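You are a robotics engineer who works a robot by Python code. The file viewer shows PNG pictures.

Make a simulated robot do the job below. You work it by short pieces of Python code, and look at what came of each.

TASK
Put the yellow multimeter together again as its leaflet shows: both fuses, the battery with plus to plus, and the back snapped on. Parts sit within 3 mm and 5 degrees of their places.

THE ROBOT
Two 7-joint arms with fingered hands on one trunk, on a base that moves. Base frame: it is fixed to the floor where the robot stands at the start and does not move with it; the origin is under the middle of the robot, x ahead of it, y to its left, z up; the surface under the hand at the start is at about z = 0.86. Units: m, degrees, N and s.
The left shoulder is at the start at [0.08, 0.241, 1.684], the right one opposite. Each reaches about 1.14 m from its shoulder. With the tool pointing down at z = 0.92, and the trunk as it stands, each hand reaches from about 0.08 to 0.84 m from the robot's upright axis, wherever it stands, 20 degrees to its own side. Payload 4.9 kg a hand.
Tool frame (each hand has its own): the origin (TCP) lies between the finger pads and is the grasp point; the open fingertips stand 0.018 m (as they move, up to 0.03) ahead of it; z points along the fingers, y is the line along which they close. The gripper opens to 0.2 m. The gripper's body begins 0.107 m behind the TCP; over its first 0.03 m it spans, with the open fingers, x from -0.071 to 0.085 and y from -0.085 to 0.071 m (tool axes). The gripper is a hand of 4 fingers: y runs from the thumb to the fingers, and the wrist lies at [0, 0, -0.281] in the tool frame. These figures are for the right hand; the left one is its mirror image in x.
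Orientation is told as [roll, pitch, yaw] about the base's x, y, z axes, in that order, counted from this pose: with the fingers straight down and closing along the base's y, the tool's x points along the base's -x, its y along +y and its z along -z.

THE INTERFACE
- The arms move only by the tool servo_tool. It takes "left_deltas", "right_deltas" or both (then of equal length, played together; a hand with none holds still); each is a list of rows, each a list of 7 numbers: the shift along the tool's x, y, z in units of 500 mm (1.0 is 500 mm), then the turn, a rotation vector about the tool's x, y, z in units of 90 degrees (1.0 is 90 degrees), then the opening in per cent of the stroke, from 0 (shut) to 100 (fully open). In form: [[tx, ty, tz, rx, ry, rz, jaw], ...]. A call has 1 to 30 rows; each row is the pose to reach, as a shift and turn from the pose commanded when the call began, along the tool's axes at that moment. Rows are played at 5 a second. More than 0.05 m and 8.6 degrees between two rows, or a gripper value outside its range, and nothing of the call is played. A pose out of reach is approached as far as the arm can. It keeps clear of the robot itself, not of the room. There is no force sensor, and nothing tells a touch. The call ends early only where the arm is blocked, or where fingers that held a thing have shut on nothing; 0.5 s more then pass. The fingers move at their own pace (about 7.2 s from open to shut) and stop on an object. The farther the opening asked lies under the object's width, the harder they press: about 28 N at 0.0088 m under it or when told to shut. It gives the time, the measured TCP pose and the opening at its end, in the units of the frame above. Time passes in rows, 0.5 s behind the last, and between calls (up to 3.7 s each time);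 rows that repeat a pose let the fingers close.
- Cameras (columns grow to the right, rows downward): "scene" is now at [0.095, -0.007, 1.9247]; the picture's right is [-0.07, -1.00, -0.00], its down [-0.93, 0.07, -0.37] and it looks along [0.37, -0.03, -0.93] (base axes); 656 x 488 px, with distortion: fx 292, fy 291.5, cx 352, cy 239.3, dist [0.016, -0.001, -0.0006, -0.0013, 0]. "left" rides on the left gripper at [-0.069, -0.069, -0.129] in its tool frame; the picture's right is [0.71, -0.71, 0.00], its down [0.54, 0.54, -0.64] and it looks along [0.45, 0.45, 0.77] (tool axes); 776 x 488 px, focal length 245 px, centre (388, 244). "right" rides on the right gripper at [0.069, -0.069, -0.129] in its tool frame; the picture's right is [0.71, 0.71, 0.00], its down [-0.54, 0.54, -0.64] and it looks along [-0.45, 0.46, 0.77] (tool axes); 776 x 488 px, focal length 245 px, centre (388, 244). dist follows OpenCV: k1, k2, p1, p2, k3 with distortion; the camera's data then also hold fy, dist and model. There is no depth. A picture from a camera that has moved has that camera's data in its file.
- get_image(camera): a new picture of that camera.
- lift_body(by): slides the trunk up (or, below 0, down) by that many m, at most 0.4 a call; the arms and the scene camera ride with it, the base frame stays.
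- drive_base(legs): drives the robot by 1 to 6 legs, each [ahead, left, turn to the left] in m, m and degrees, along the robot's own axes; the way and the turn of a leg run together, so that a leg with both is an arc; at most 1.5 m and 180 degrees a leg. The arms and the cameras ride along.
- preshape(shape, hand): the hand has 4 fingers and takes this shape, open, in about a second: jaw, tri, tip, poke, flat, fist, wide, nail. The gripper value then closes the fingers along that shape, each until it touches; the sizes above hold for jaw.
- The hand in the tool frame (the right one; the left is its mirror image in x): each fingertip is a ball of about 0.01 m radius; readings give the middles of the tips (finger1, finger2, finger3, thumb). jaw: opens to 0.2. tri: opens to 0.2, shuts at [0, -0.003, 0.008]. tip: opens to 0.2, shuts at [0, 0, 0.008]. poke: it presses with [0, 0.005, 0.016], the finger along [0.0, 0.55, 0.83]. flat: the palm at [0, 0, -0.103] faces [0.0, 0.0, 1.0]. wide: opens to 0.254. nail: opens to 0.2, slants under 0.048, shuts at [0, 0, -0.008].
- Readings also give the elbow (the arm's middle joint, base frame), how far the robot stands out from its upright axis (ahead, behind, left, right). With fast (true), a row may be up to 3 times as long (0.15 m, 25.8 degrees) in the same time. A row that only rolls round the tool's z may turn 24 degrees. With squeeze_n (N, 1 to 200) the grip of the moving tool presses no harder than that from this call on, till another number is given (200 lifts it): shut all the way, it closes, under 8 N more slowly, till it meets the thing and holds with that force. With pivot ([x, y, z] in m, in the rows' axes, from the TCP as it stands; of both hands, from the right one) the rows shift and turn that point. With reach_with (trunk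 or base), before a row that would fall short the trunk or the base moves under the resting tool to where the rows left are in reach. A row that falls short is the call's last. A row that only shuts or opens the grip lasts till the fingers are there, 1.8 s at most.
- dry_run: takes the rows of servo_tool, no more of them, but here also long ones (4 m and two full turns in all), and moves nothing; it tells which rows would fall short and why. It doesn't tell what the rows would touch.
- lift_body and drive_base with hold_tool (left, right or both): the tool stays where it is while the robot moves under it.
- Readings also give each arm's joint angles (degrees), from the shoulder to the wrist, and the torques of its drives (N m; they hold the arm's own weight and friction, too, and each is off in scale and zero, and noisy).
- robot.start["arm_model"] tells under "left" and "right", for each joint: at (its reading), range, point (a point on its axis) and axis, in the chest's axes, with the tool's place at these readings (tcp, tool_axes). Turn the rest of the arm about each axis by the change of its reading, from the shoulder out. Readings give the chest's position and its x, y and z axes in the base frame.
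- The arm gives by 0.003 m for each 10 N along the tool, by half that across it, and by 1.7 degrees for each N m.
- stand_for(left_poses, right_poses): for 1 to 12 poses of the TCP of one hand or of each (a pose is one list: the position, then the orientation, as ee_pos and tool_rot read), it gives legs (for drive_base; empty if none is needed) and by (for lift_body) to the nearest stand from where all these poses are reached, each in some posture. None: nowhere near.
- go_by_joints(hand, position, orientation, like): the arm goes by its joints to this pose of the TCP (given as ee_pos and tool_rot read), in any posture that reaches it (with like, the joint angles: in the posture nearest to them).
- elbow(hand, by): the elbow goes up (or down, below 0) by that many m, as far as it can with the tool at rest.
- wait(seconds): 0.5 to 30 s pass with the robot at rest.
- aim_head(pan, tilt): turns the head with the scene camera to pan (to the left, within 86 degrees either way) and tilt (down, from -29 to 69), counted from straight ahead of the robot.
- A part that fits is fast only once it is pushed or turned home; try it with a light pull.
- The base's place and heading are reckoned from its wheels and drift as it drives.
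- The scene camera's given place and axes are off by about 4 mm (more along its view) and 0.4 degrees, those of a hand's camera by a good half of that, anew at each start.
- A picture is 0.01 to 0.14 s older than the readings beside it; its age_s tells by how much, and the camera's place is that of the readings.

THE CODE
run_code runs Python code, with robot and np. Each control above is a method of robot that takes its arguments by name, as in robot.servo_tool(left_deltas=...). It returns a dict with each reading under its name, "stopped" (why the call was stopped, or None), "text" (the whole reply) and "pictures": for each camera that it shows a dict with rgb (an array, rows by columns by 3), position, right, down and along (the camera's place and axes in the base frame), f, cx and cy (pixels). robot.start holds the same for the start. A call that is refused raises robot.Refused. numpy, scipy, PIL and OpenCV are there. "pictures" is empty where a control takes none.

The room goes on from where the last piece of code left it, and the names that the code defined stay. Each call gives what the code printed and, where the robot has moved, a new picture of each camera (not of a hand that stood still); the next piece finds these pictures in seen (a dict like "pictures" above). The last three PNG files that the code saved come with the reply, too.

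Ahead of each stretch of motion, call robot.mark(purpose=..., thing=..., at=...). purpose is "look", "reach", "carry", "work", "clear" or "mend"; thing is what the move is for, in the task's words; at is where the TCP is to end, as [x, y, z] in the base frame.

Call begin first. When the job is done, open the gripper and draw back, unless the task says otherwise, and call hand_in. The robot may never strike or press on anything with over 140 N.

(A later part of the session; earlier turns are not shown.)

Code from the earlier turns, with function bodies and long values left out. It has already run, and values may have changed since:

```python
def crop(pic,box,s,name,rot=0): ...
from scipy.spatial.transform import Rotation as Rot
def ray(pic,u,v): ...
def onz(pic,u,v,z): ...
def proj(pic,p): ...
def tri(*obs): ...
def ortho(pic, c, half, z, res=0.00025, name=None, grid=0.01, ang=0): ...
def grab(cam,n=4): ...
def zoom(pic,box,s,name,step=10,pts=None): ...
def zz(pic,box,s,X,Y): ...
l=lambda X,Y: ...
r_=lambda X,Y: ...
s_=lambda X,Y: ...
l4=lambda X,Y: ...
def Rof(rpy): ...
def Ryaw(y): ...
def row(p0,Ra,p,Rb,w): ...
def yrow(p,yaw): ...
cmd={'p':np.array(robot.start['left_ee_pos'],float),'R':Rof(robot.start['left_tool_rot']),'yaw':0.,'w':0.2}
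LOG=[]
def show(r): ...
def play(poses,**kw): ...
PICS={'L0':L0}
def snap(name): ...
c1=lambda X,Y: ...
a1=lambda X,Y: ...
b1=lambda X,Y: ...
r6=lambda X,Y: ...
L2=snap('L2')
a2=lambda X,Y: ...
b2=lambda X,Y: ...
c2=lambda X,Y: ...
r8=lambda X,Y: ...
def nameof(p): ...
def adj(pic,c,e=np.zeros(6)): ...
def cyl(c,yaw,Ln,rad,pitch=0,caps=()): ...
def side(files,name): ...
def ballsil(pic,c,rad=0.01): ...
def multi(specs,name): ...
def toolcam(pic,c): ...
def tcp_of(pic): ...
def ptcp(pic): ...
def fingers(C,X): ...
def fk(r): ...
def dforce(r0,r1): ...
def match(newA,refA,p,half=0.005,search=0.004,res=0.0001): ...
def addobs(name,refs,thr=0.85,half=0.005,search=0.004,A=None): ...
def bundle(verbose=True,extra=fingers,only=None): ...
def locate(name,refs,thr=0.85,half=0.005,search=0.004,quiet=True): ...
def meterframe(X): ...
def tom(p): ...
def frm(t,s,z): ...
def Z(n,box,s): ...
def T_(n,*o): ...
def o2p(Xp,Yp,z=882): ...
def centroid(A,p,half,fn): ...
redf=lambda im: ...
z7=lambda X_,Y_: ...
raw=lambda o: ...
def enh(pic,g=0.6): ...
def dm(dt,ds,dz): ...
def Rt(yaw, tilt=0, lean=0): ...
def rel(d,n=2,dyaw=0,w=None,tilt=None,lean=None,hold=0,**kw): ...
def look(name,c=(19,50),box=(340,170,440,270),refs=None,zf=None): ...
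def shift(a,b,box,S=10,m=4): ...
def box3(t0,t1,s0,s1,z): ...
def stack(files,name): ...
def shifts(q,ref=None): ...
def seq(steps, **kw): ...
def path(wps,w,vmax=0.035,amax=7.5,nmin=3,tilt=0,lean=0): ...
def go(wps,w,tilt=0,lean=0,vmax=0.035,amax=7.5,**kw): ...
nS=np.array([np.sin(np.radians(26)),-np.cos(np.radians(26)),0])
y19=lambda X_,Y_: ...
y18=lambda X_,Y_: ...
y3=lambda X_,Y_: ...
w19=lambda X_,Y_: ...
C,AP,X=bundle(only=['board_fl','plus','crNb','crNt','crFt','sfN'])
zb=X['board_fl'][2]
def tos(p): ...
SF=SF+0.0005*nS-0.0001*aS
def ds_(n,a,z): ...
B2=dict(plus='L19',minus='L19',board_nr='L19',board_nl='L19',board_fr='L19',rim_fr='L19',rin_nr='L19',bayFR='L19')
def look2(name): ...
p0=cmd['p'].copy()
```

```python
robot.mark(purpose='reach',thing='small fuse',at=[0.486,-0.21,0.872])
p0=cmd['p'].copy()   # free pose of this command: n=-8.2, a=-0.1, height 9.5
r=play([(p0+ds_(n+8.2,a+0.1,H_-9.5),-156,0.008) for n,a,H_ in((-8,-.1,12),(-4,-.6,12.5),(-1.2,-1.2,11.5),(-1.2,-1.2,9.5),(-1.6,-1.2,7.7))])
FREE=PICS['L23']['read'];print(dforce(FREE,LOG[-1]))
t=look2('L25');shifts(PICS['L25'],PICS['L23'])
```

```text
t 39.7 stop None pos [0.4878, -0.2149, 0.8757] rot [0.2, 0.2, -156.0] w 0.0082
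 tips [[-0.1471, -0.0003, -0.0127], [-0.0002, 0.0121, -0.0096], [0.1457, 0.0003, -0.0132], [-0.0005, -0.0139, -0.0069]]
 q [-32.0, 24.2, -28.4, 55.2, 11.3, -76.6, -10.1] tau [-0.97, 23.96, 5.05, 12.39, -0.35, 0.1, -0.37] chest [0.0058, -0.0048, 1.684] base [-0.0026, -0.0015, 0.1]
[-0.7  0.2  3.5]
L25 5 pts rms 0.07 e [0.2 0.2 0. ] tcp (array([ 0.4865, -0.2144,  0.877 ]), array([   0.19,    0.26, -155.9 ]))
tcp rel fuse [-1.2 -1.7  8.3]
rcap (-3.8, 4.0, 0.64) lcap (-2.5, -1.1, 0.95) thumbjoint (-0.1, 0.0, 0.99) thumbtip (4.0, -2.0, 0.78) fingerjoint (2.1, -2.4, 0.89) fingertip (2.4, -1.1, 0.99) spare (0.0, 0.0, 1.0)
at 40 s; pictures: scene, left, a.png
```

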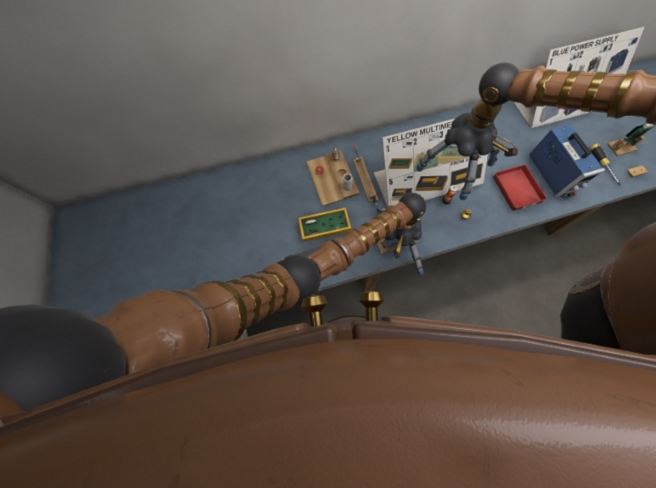

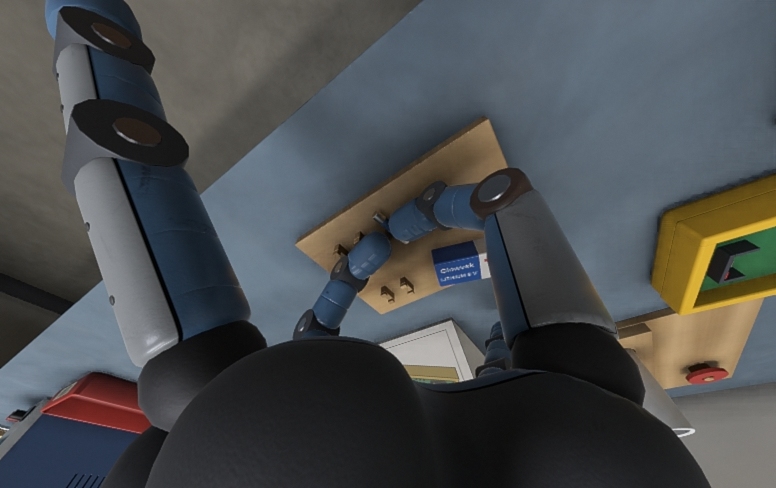

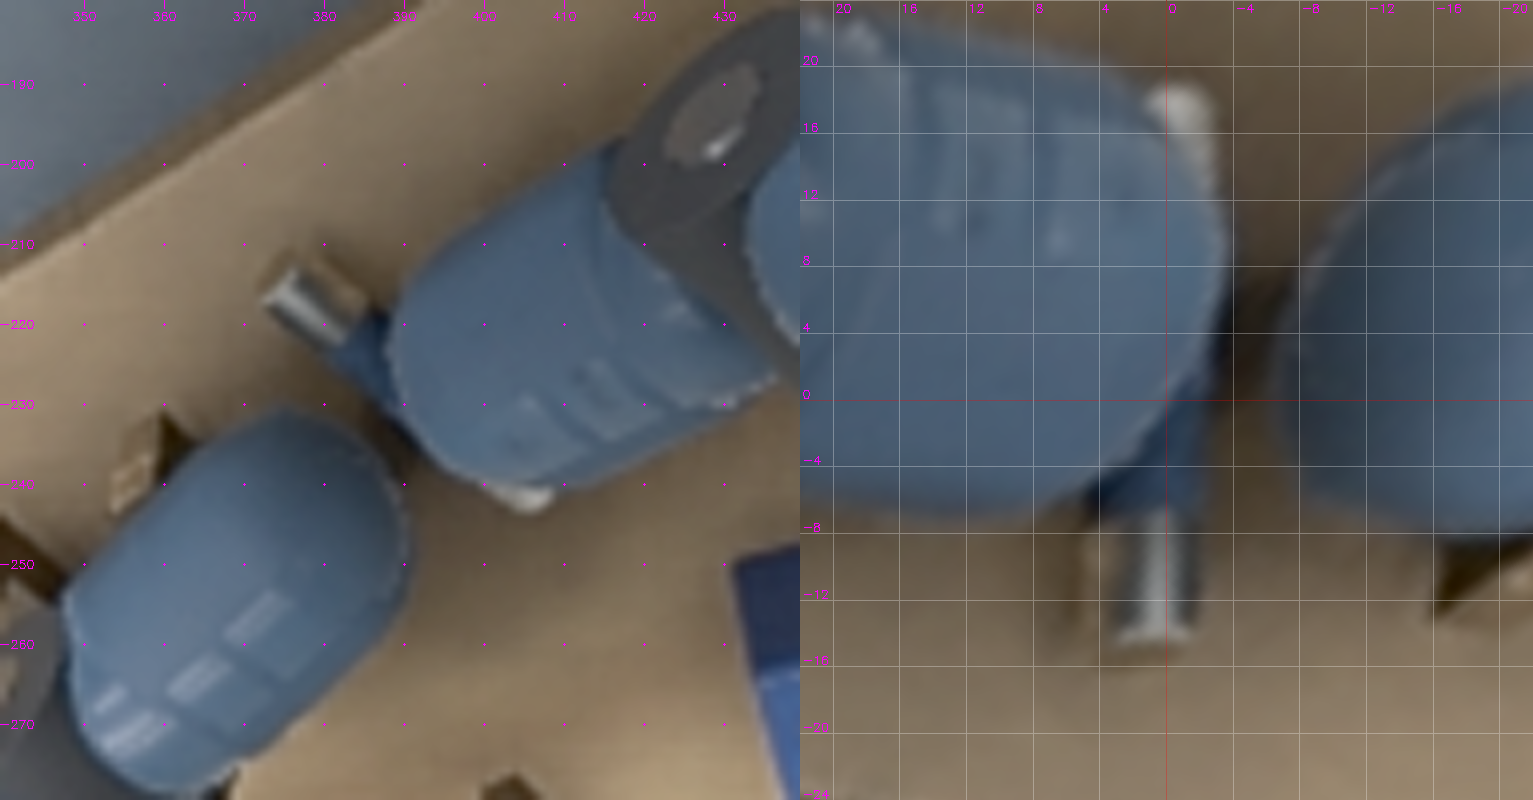

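```python
def frs(n,a,z):return np.array([SF[0],SF[1],zb])+ds_(n,a,z)
def cradle(c,ang=14,Ln=18.5,W=5,hb=6,hp=10,pl=3):
    e=np.array([np.cos(np.radians(ang)),np.sin(np.radians(ang)),0])/1000;f=np.array([e[1],-e[0],0]);u=np.array([0,0,.001]);o=[]
    R_=lambda a0,a1,z:[c+e*a+f*b+u*z for a,b in((a0,-W/2),(a1,-W/2),(a1,W/2),(a0,W/2),(a0,-W/2))]
    return [R_(-Ln/2,Ln/2,0),R_(-Ln/2,-Ln/2+pl,hp),R_(Ln/2-pl,Ln/2,hp),R_(-Ln/2+pl,Ln/2-pl,hb)]
m=cradle(frs(21.7,-3.7,0))
def around(n,p,r,s,m):
    u,v=proj(AP[n],p)[0].astype(int);return (enh(AP[n],.8),(u-r,v-r,u+r,v+r),s,m)
c=frs(21.7,-3.7,5)
multi([around('L3',c,28,8,m),around('L19',c,16,14,m),around('L23',c,16,14,m)],'a.png')
T=toolcam(L2,C[0])
def onx(pic,u,v,x):o,d=ray(pic,u,v);return o+d*(x-o[0])/d[0]
for x in(-.009,-.011,-.013):print(x,onx(T,320+836/7-.5,140+322/7-.5,x),onx(T,320+85/7-.5,140+928/7-.5,x))
S25=grab('scene');R25=grab('right');zoom(enh(R25,.8),(450,90,560,200),9,'b.png')
```

```text
-0.009 [-0.009  -0.0461 -0.0133] [-0.009   0.0471 -0.0131]
-0.011 [-0.011  -0.0469 -0.0172] [-0.011   0.0432 -0.0171]
-0.013 [-0.013  -0.0477 -0.0212] [-0.013   0.0393 -0.021 ]
at 40 s; pictures: a.png, b.png
```

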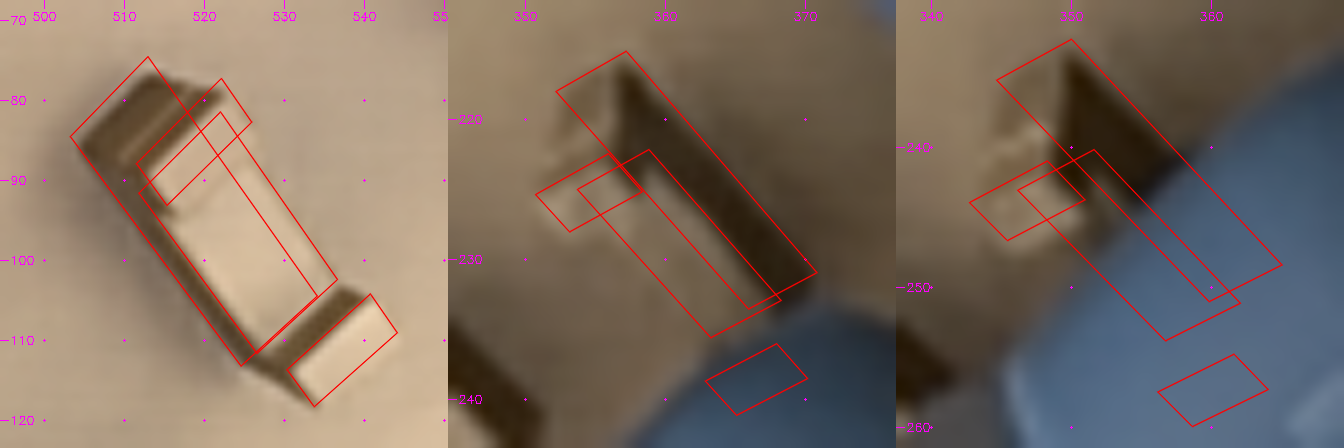

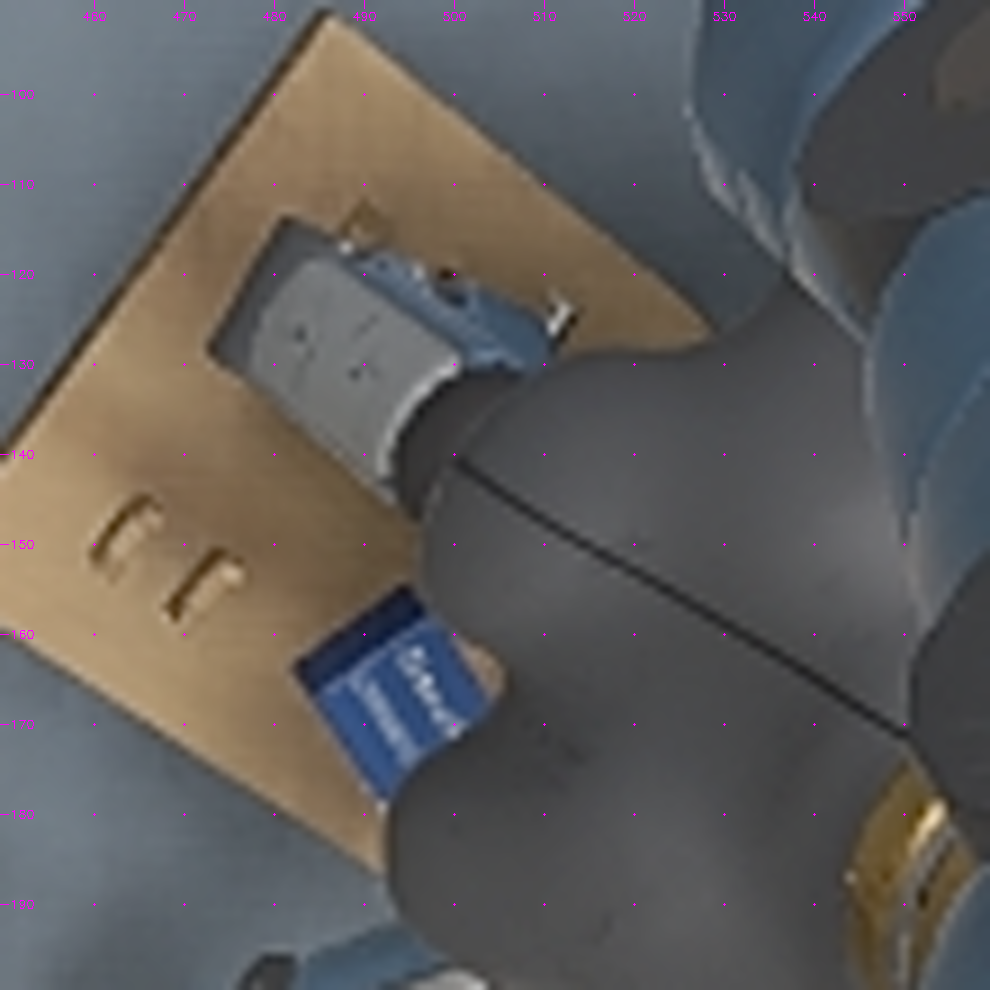

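```python
def Rl(yaw,lean):return Rot.from_rotvec(np.cross(nS,[0,0,1])*np.radians(lean)).as_matrix()@Ryaw(yaw)
p0=cmd['p'].copy()   # free pose of this command: n=-1.2, a=-1.5, height 7.6
W=[(-1.6,-1.3,8.2,4),(-2.4,-1,7.5,8),(-2.9,-.7,6.3,10),(-5,-.3,6.1,9.7),(-8,0,5.9,9),(-11,0,5.7,8),(-14,0,5.5,7),(-17,0,5.5,6),(-20,0,5.5,5),(-23,0,5.5,3.8),(-26,0,5.5,2.5),(-29,0,5.4,1.2),(-31,0,5.3,.4),(-32,0,5.2,0)]
robot.mark(purpose='work',thing='small fuse',at=[float(a) for a in frs(-32,0,5.2)])
r=play([(p0+ds_(n+1.2,a+1.5,H_-7.6),Rl(-156,ln),0.008) for n,a,H_,ln in W])
print(dforce(FREE,LOG[-1]))
def look2(name,n=0):
    p=snap(name);t=locate(name,B2);print('tcp rel fuse',tos(t[0]))
    zoom(enh(p,.7),(340,180,440,280),8,'/tmp/o0.bmp')
    ortho(enh(AP[name],.7),frs(n,0,0),(0.024,0.022),zb+.00315,0.00006,'/tmp/o1.bmp',grid=0.004,ang=26);side(['/tmp/o0.bmp','/tmp/o1.bmp'],'a.png');return t
t=look2('L26',-28);shifts(PICS['L26'],PICS['L23'])
```

```text
t 42.8 stop None pos [0.476, -0.184, 0.873] rot [0.2, 0.1, -155.9] w 0.0081
 tips [[-0.1471, -0.0003, -0.0127], [0.0008, 0.0152, -0.0069], [0.1457, 0.0003, -0.0132], [-0.0005, -0.0139, -0.0069]]
 q [-28.5, 19.2, -28.3, 62.2, 9.0, -78.8, -12.1] tau [-2.05, 23.75, 4.61, 13.62, -0.12, 0.03, -0.36] chest [0.0063, -0.0047, 1.684] base [-0.0026, -0.0015, 0.1]
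[0.4 0.7 1.5]
L26 7 pts rms 0.31 e [-0.3  1.1  0.2] tcp (array([ 0.4744, -0.1841,  0.8745]), array([   0.22,    0.03, -155.93]))
tcp rel fuse [-33.8   0.7   5.9]
rcap (4.0, 0.1, 0.77) lcap (-2.9, 4.0, 0.9) thumbjoint (0.0, -0.1, 0.94) thumbtip (0.2, 0.1, 0.92) fingerjoint (-4.0, 4.0, 0.28) fingertip (0.9, -0.8, 0.99) spare (0.0, 0.0, 1.0)
at 43 s; pictures: scene, left, a.png
```

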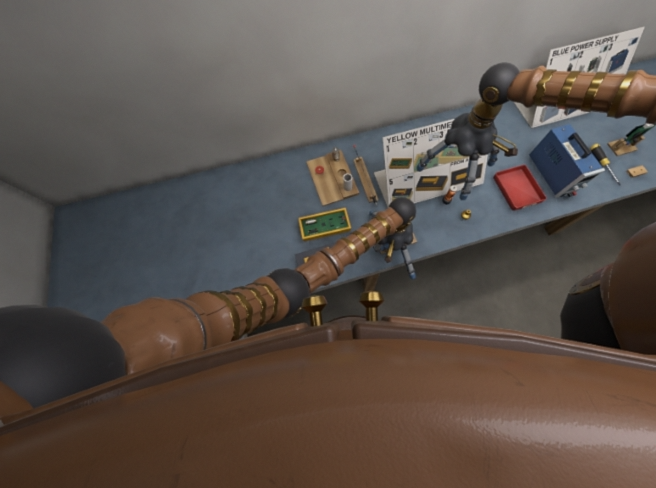

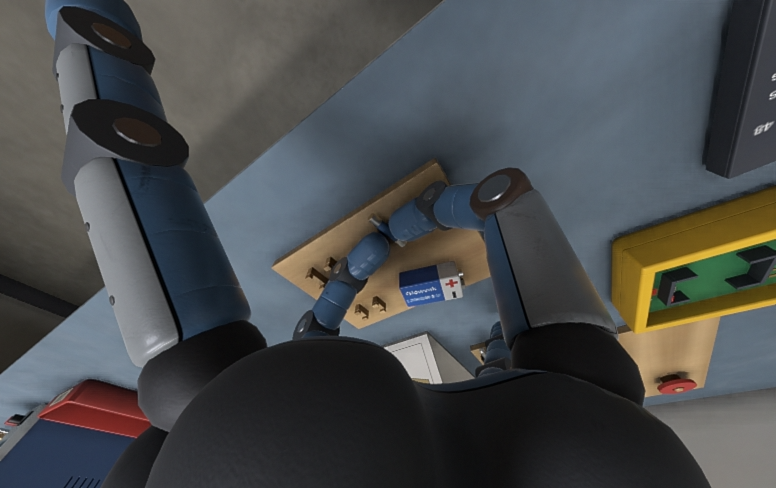

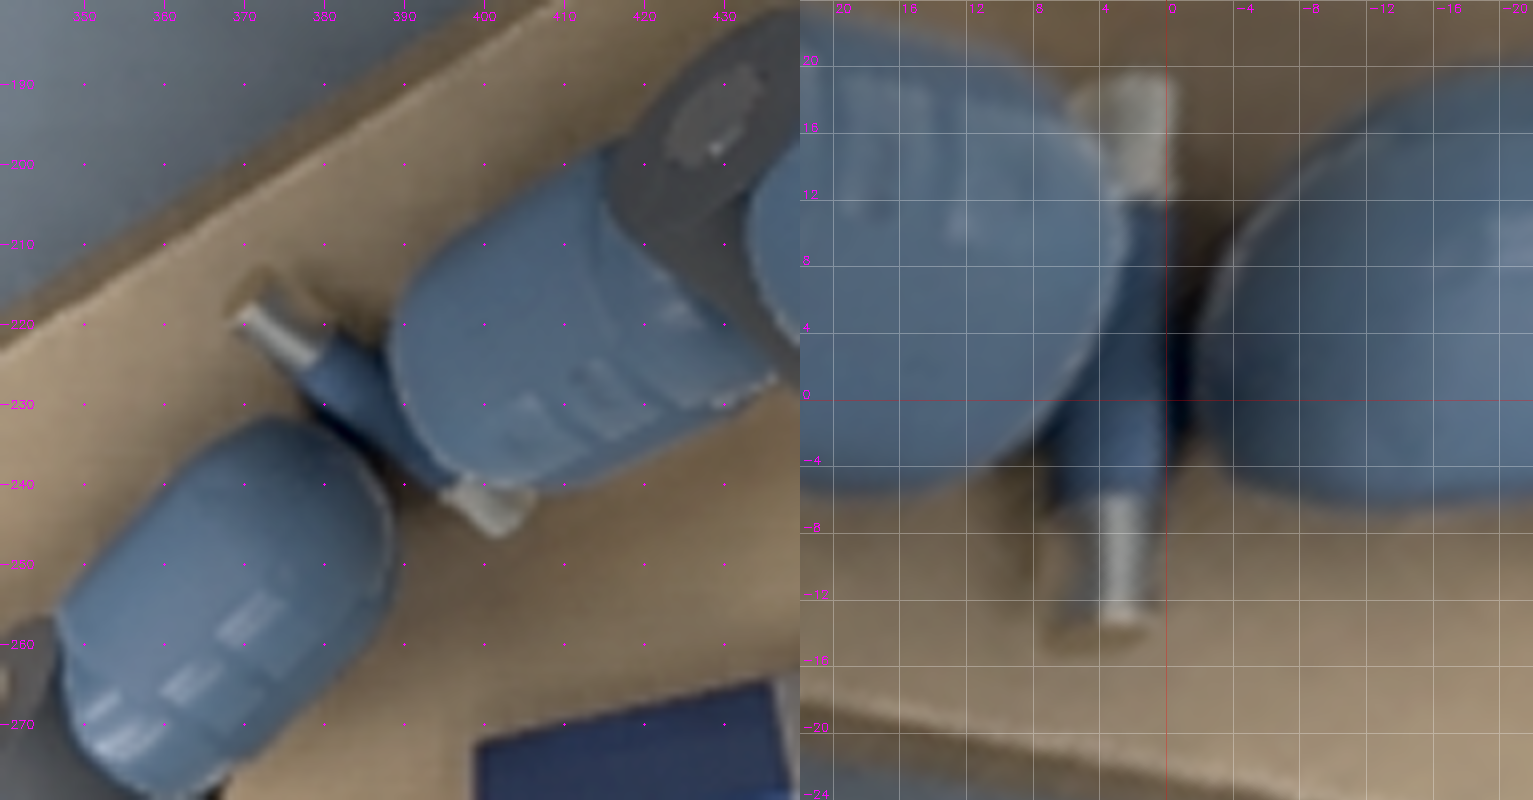

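```python
robot.mark(purpose='reach',thing='small fuse',at=[float(a) for a in frs(-31.5,1,3)])
p0=cmd['p'].copy()
r=play([(p0+ds_(0.9,0.1,-1.8),-156,0.008),(p0+ds_(1.1,0.2,-3.4),-156,0.008),(p0+ds_(1.1,0.2,-3.5),-156,0.008),(p0+ds_(1.1,0.2,-3.5),-156,0.0),(p0+ds_(1.1,0.2,-3.5),-156,0.0)],squeeze_n=5)
print(dforce(LOG[-2],LOG[-1]))
t=look2('L27',-31.3)
```

```text
t 44.6 stop None pos [0.4749, -0.1847, 0.8709] rot [0.1, 0.2, -155.9] w 0.0005
 tips [[-0.1366, -0.0002, -0.0059], [0.0005, 0.0087, -0.009], [0.136, -0.0004, -0.0063], [0.0004, -0.0096, -0.0093]]
 q [-28.9, 19.6, -28.3, 61.1, 9.2, -78.1, -11.9] tau [-1.45, 22.78, 4.63, 13.55, -0.2, 0.01, -0.34] chest [0.0063, -0.0048, 1.684] base [-0.0026, -0.0015, 0.1]
[-0.2 -0.3  0.8]
L27 7 pts rms 0.33 e [-0.7  0.9 -0.5] tcp (array([ 0.4749, -0.1855,  0.8709]), array([   0.18,    0.17, -156.  ]))
tcp rel fuse [-32.3   0.6   2.2]
at 45 s; pictures: scene, left, a.png
```

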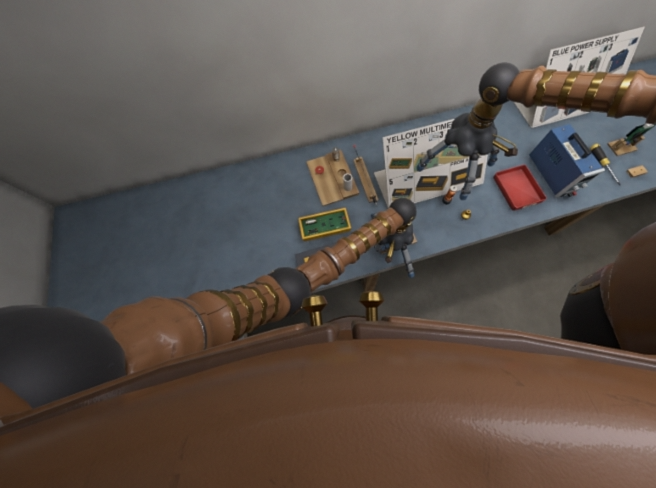

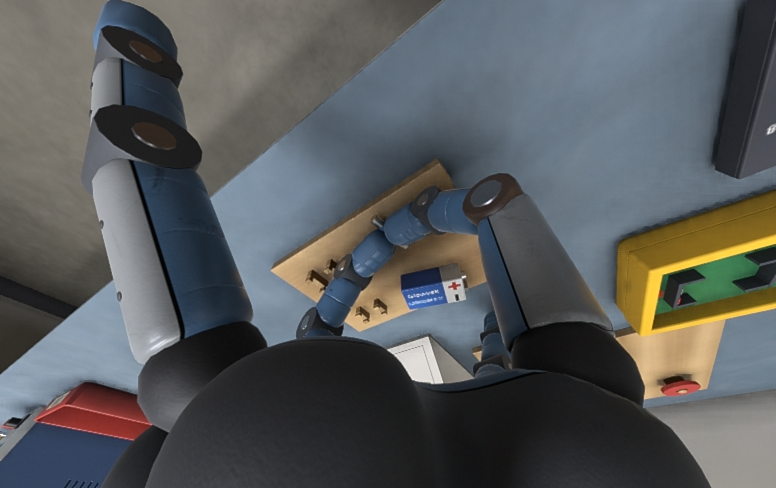

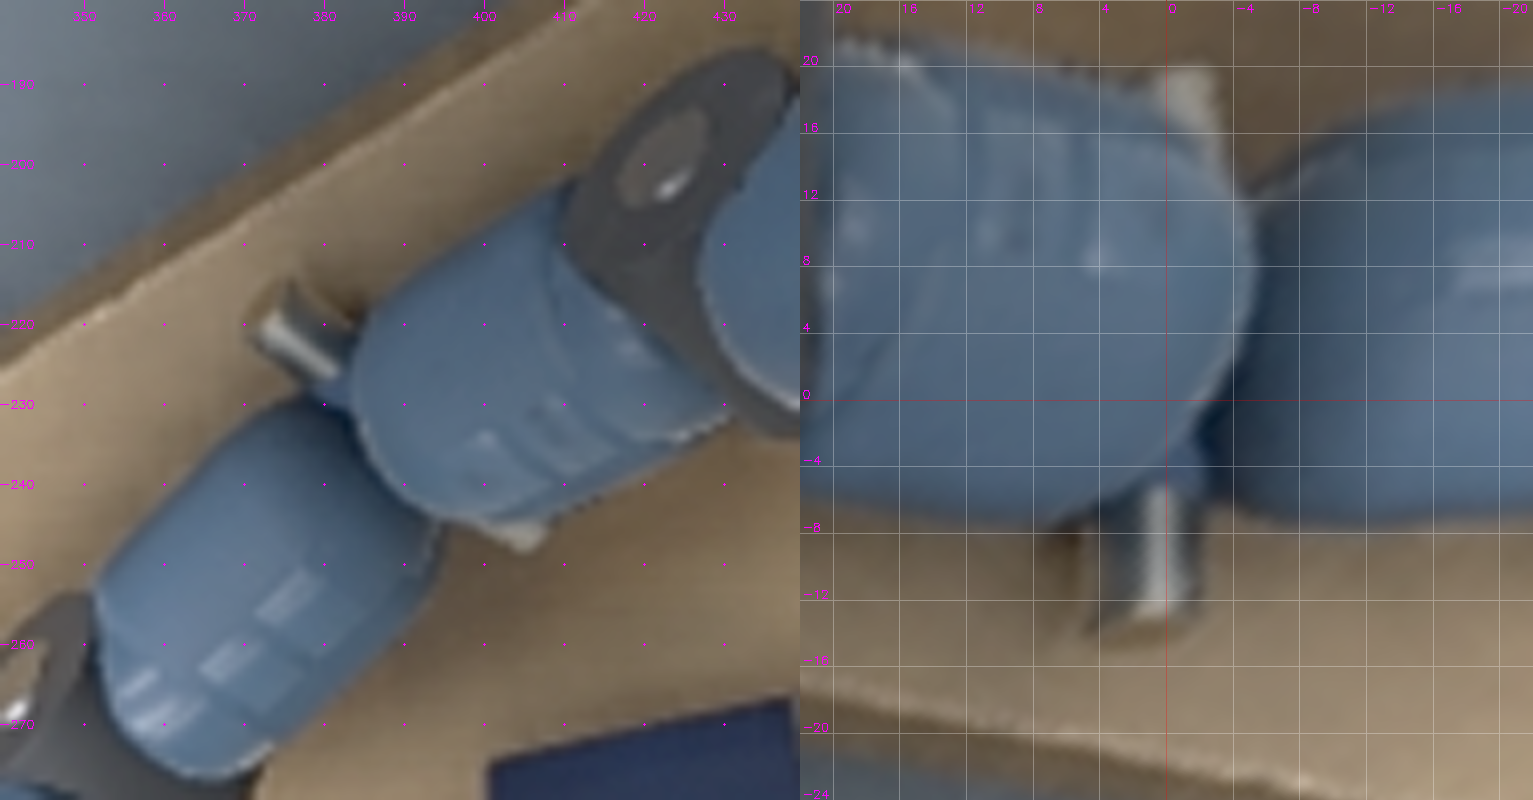

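```python
robot.mark(purpose='carry',thing='small fuse',at=[float(a) for a in frm(-19,50,894)])
p0=cmd['p'].copy()
r=play([(p0+[0,0,z],-156,0.0) for z in(0.004,0.012,0.02,0.028,0.036)])
L28=snap('L28');locate('L28',B2)
zoom(enh(L28,.7),(340,180,440,280),8,'/tmp/o0.bmp')
ortho(enh(toolcam(L28,C[0])),(0,0),(0.024,0.014),-0.0015,0.00006,'/tmp/o1.bmp',grid=0.002);side(['/tmp/o0.bmp','/tmp/o1.bmp'],'a.png')
print(shift(PICS['L27'],L28,(371,217,383,228)));shifts(L28,PICS['L27'])
```

```text
t 46.1 stop None pos [0.4757, -0.1859, 0.9059] rot [0.2, 0.2, -155.9] w 0.0
 tips [[-0.1222, -0.0002, 0.0046], [0.0001, 0.009, -0.0084], [0.1221, 0.0012, 0.004], [-0.0002, -0.0102, -0.0089]]
 q [-27.7, 18.2, -28.2, 68.0, 8.4, -83.7, -12.1] tau [-2.1, 23.6, 4.71, 13.97, -0.08, 0.01, -0.32] chest [0.0061, -0.0046, 1.684] base [-0.0026, -0.0015, 0.1]
L28 8 pts rms 0.19 e [-2.1  0.2 -0.1] tcp (array([ 0.4748, -0.1861,  0.9065]), array([   0.24,    0.16, -155.96]))
(0.0, -0.6, 0.74)
rcap (-0.1, -0.6, 0.84) lcap (3.1, 0.5, 0.4) thumbjoint (0.1, 0.0, 0.85) thumbtip (-0.3, -0.5, 0.79) fingerjoint (0.1, 0.0, 0.13) fingertip (0.4, -0.7, 1.0) spare (4.0, -2.8, 0.32)
at 46 s; pictures: scene, left, a.png
```

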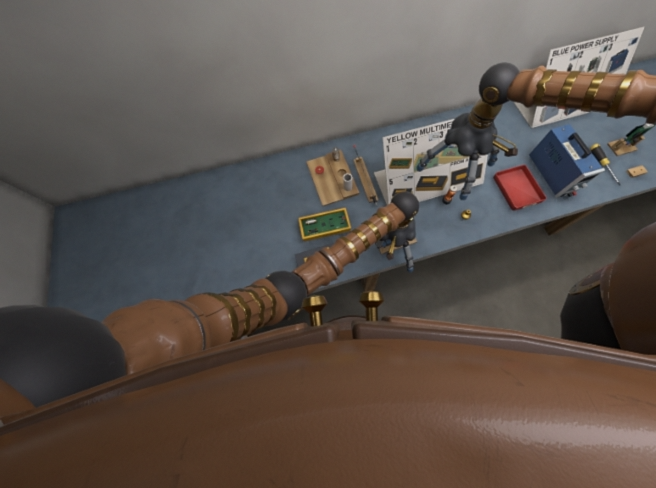

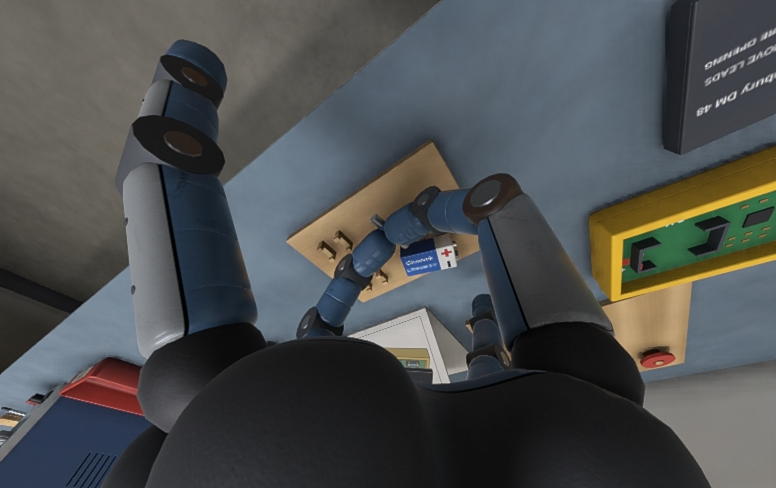

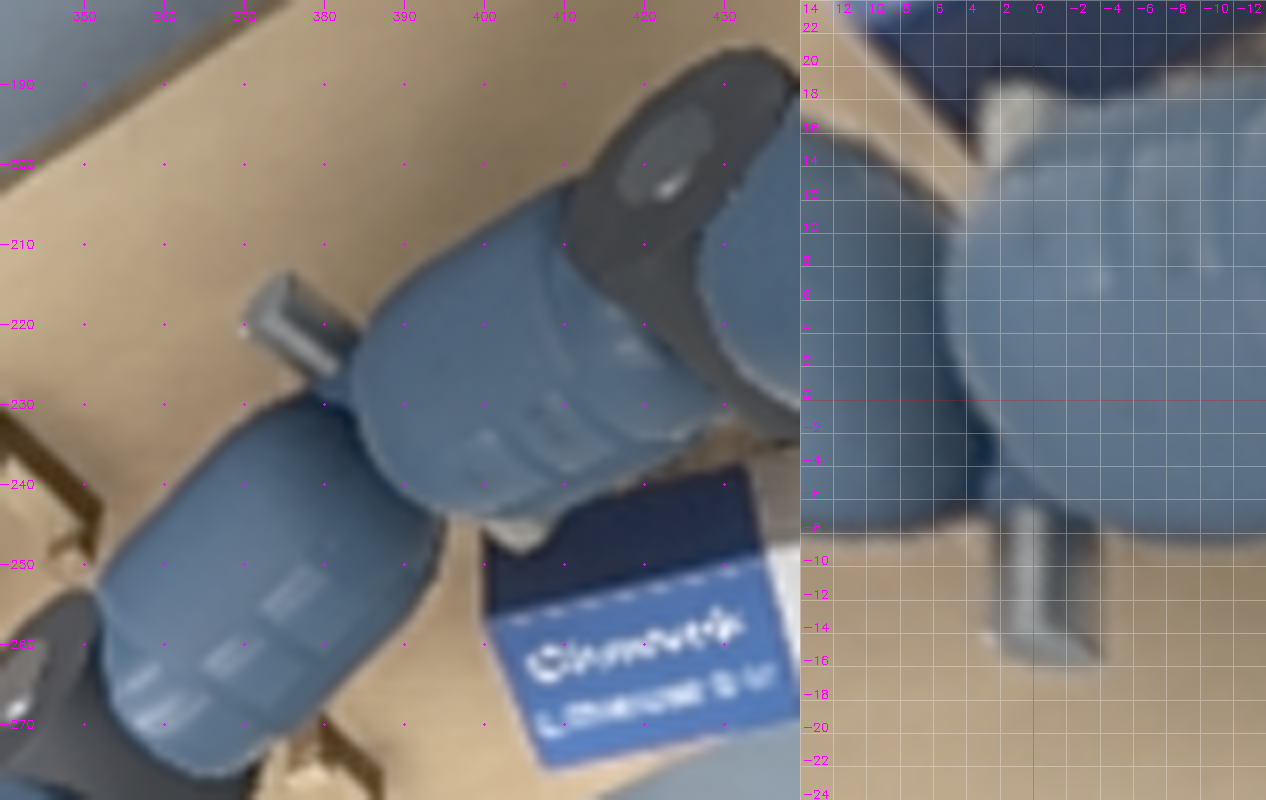

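```python
cmd.update(yaw=-156,tilt=0,lean=0)
r=go([((0.487,-0.135,0.93),-143),((0.546,0.085,0.927),-87),(frm(-17.8,48.5,907),-80.25)],0.0)
t=look('L29',c=(-19,50));FREE=LOG[-1]
ortho(enh(toolcam(PICS['L29'],C[0])),(0,0),(0.024,0.014),-0.002,0.00005,'b.png',grid=0.002)
```

```text
t 49.0 stop None pos [0.5522, 0.1096, 0.9074] rot [0.0, 0.0, -80.3] w 0.0
 tips [[-0.12, -0.0004, 0.0035], [0.0001, 0.009, -0.0084], [0.1221, 0.0012, 0.004], [-0.0002, -0.0102, -0.0089]]
 q [-7.6, 4.1, -8.4, 84.4, 0.7, -88.3, 25.6] tau [-1.57, 16.36, 2.94, 14.81, -0.19, 0.07, -0.36] chest [0.0072, -0.0023, 1.6836] base [-0.0026, -0.0015, 0.1]
L29 14 pts rms 0.07 e [-0.   1.4 -0.5] tcp (array([0.5519, 0.1099, 0.907 ]), array([ -0.1 ,  -0.12, -80.41]))
tcp in meter [-18.7  49.2 907. ] cmd [-17.8  48.5 907. ]
at 49 s; pictures: scene, left, a.png, b.png
```

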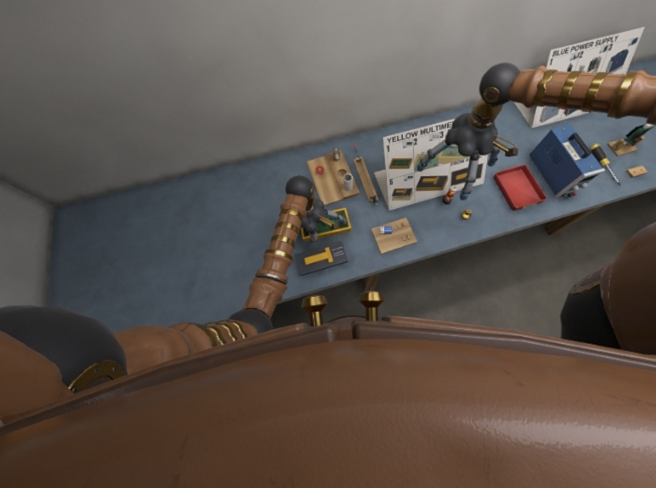

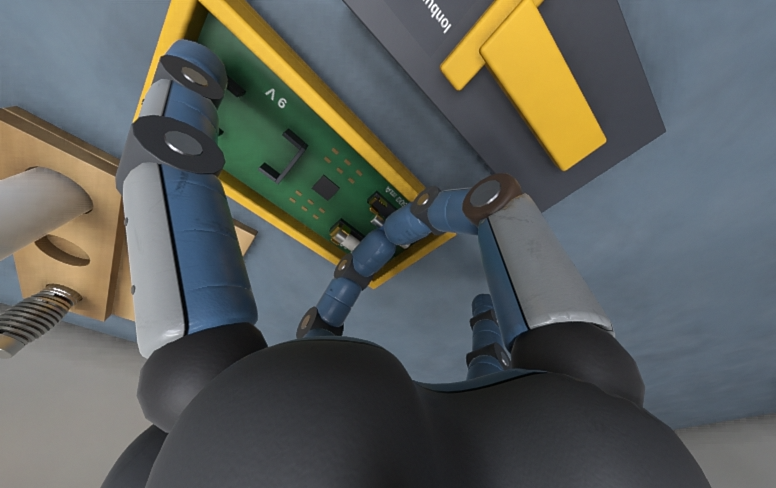

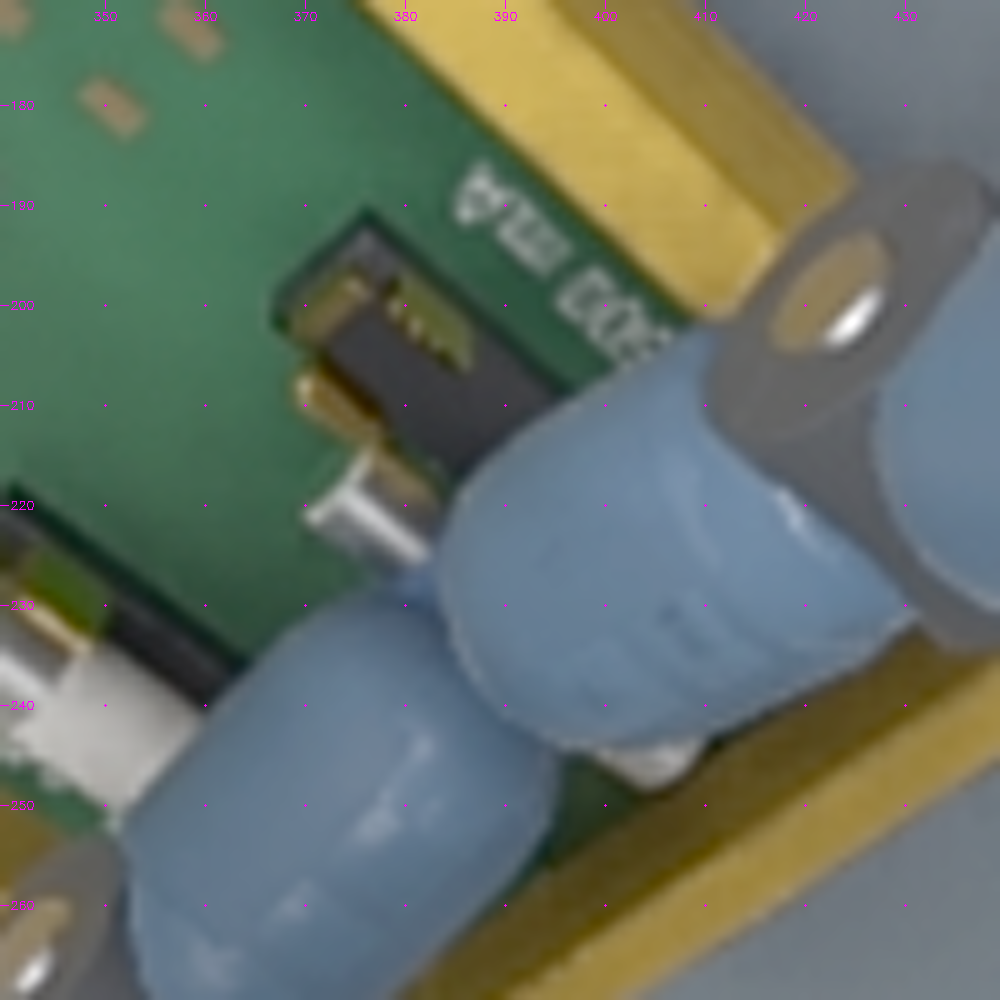

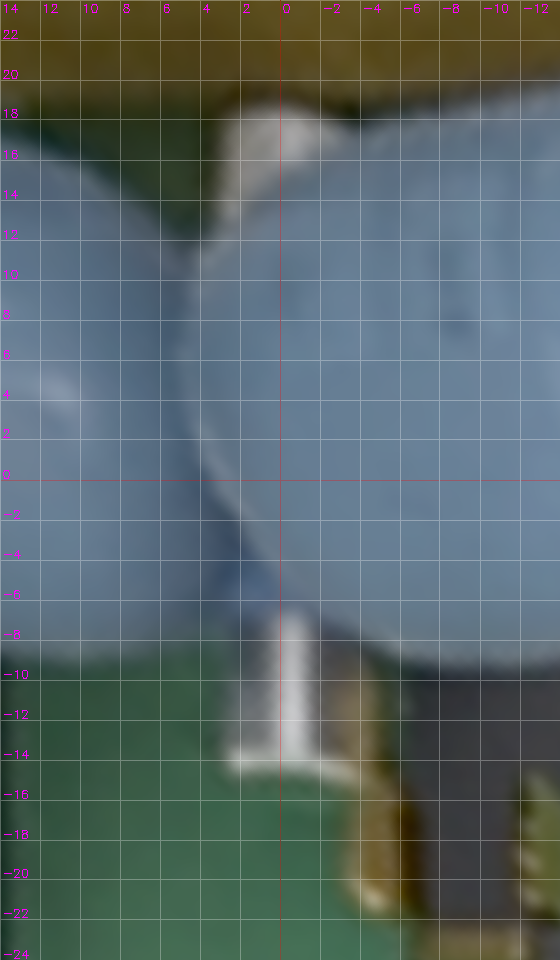

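```python
r=seq([(0,0,-1,0,0.3),(-0.2,0,-2.5,0,0.7),(-0.4,0,-5,0,1.1),(-0.6,0,-7.5,0,1.5),(-0.7,0,-9,0,1.5)],squeeze_n=20)
print(dforce(FREE,LOG[-1]))
t=look('L30',c=(-19,50))
ortho(enh(toolcam(PICS['L30'],C[0])),(0,0),(0.024,0.014),-0.002,0.00005,'b.png',grid=0.002)
print(shift(PICS['L29'],PICS['L30'],(371,217,383,228)))
```

```text
t 50.3 stop None pos [0.5511, 0.1104, 0.8996] rot [-0.1, -2.0, -80.1] w 0.0
 tips [[-0.118, 0.0003, 0.0045], [0.0001, 0.009, -0.0084], [0.1158, 0.0004, 0.006], [0.0001, -0.0089, -0.0078]]
 q [-7.0, 3.6, -7.9, 83.9, 2.4, -86.5, 24.7] tau [-1.04, 14.84, 3.32, 13.4, -0.3, -0.04, -0.39] chest [0.0071, -0.0022, 1.6836] base [-0.0026, -0.0015, 0.1]
[ 0.2 -0.5  3. ]
L30 14 pts rms 0.11 e [ 0.5 -0.1  0.7] tcp (array([0.5509, 0.1098, 0.8994]), array([ -0.09,  -2.02, -80.18]))
tcp in meter [-19.8  49.2 899.4] cmd [-18.5  48.5 898. ]
(-0.4, 0.5, 0.98)
at 50 s; pictures: scene, left, a.png, b.png
```

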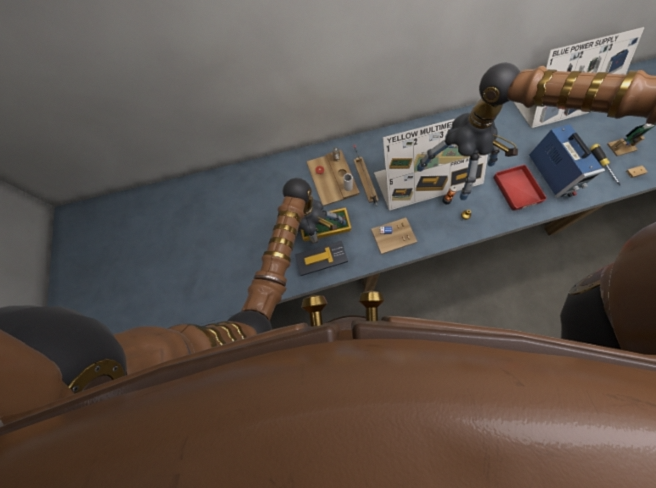

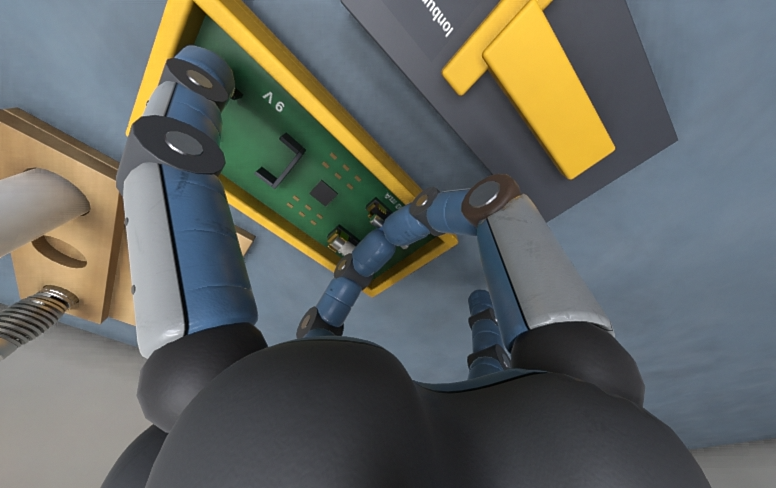

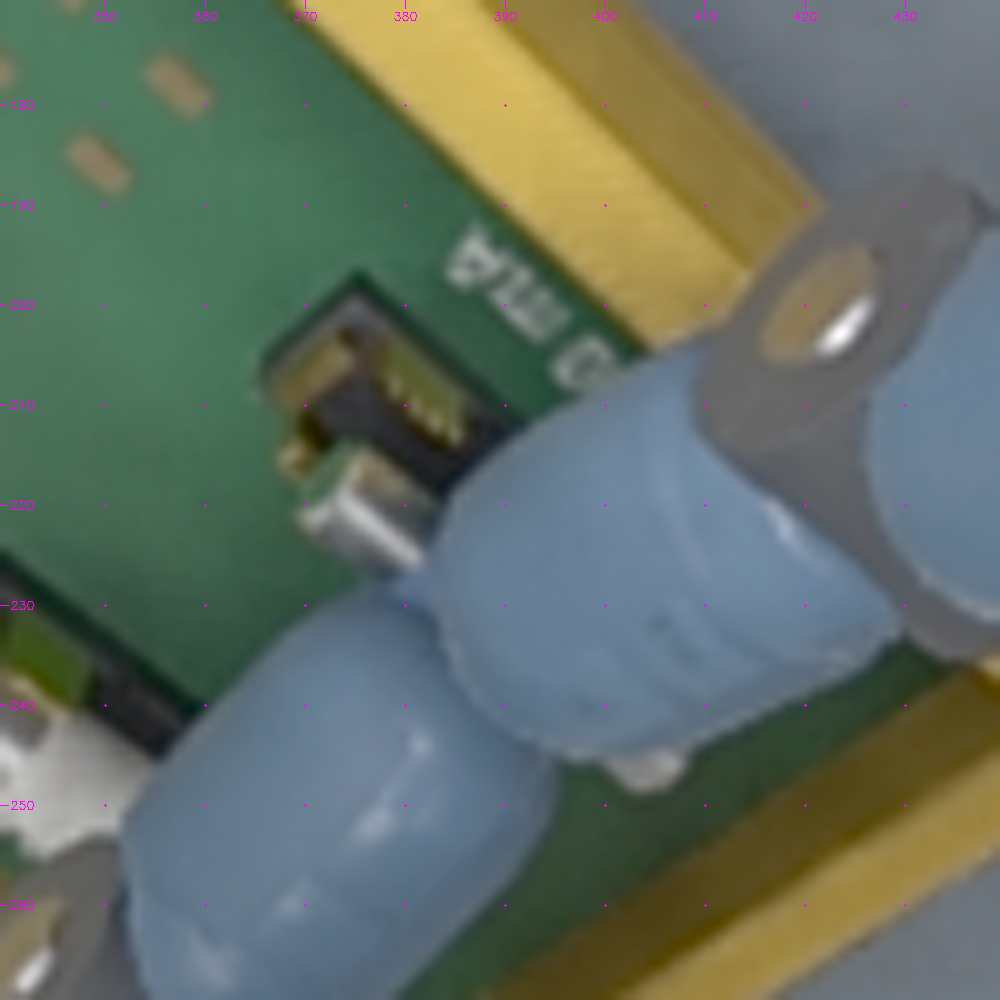

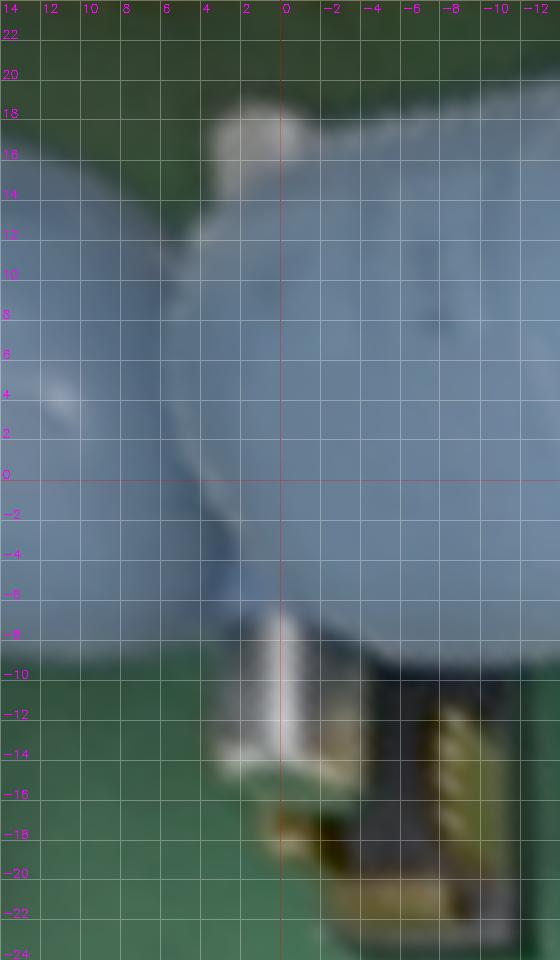

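```python
r=rel(dm(0.3,-0.1,-3.3),4,0,tilt=5.3,lean=1.5)
print(dforce(FREE,LOG[-1]))
t=look('L31',c=(-19,50),zf=None)
print(shift(PICS['L30'],PICS['L31'],(371,217,383,228)));shifts(PICS['L31'],PICS['L30'])
```

```text
t 51.6 stop None pos [0.5518, 0.11, 0.8952] rot [1.4, -5.2, -80.1] w 0.0
 tips [[-0.1164, 0.0004, 0.0063], [0.0001, 0.009, -0.0084], [0.1158, 0.0004, 0.006], [0.0001, -0.0089, -0.0078]]
 q [-6.2, 2.0, -7.1, 85.1, 4.5, -83.4, 22.9] tau [-1.92, 15.55, 2.99, 14.87, -0.09, 0.25, -0.31] chest [0.0072, -0.0022, 1.6836] base [-0.0026, -0.0015, 0.1]
[-0.5  0.5  1.1]
L31 13 pts rms 0.1 e [ 0.5 -0.  -0.4] tcp (array([0.5515, 0.1098, 0.8957]), array([  1.43,  -5.17, -80.16]))
tcp in meter [-19.1  49.1 895.7] cmd [-18.2  48.4 894.7]
(0.0, 0.1, 0.99)
rcap (0.0, 0.1, 0.99) lcap (4.0, 2.7, 0.84) thumbjoint (-0.1, 0.1, 0.99) thumbtip (0.0, 0.0, 0.99) fingerjoint (-0.3, 0.4, 0.98) fingertip (-0.2, 0.0, 0.98) spare (4.0, 4.0, 0.87)
at 52 s; pictures: scene, left, a.png, b.png
```

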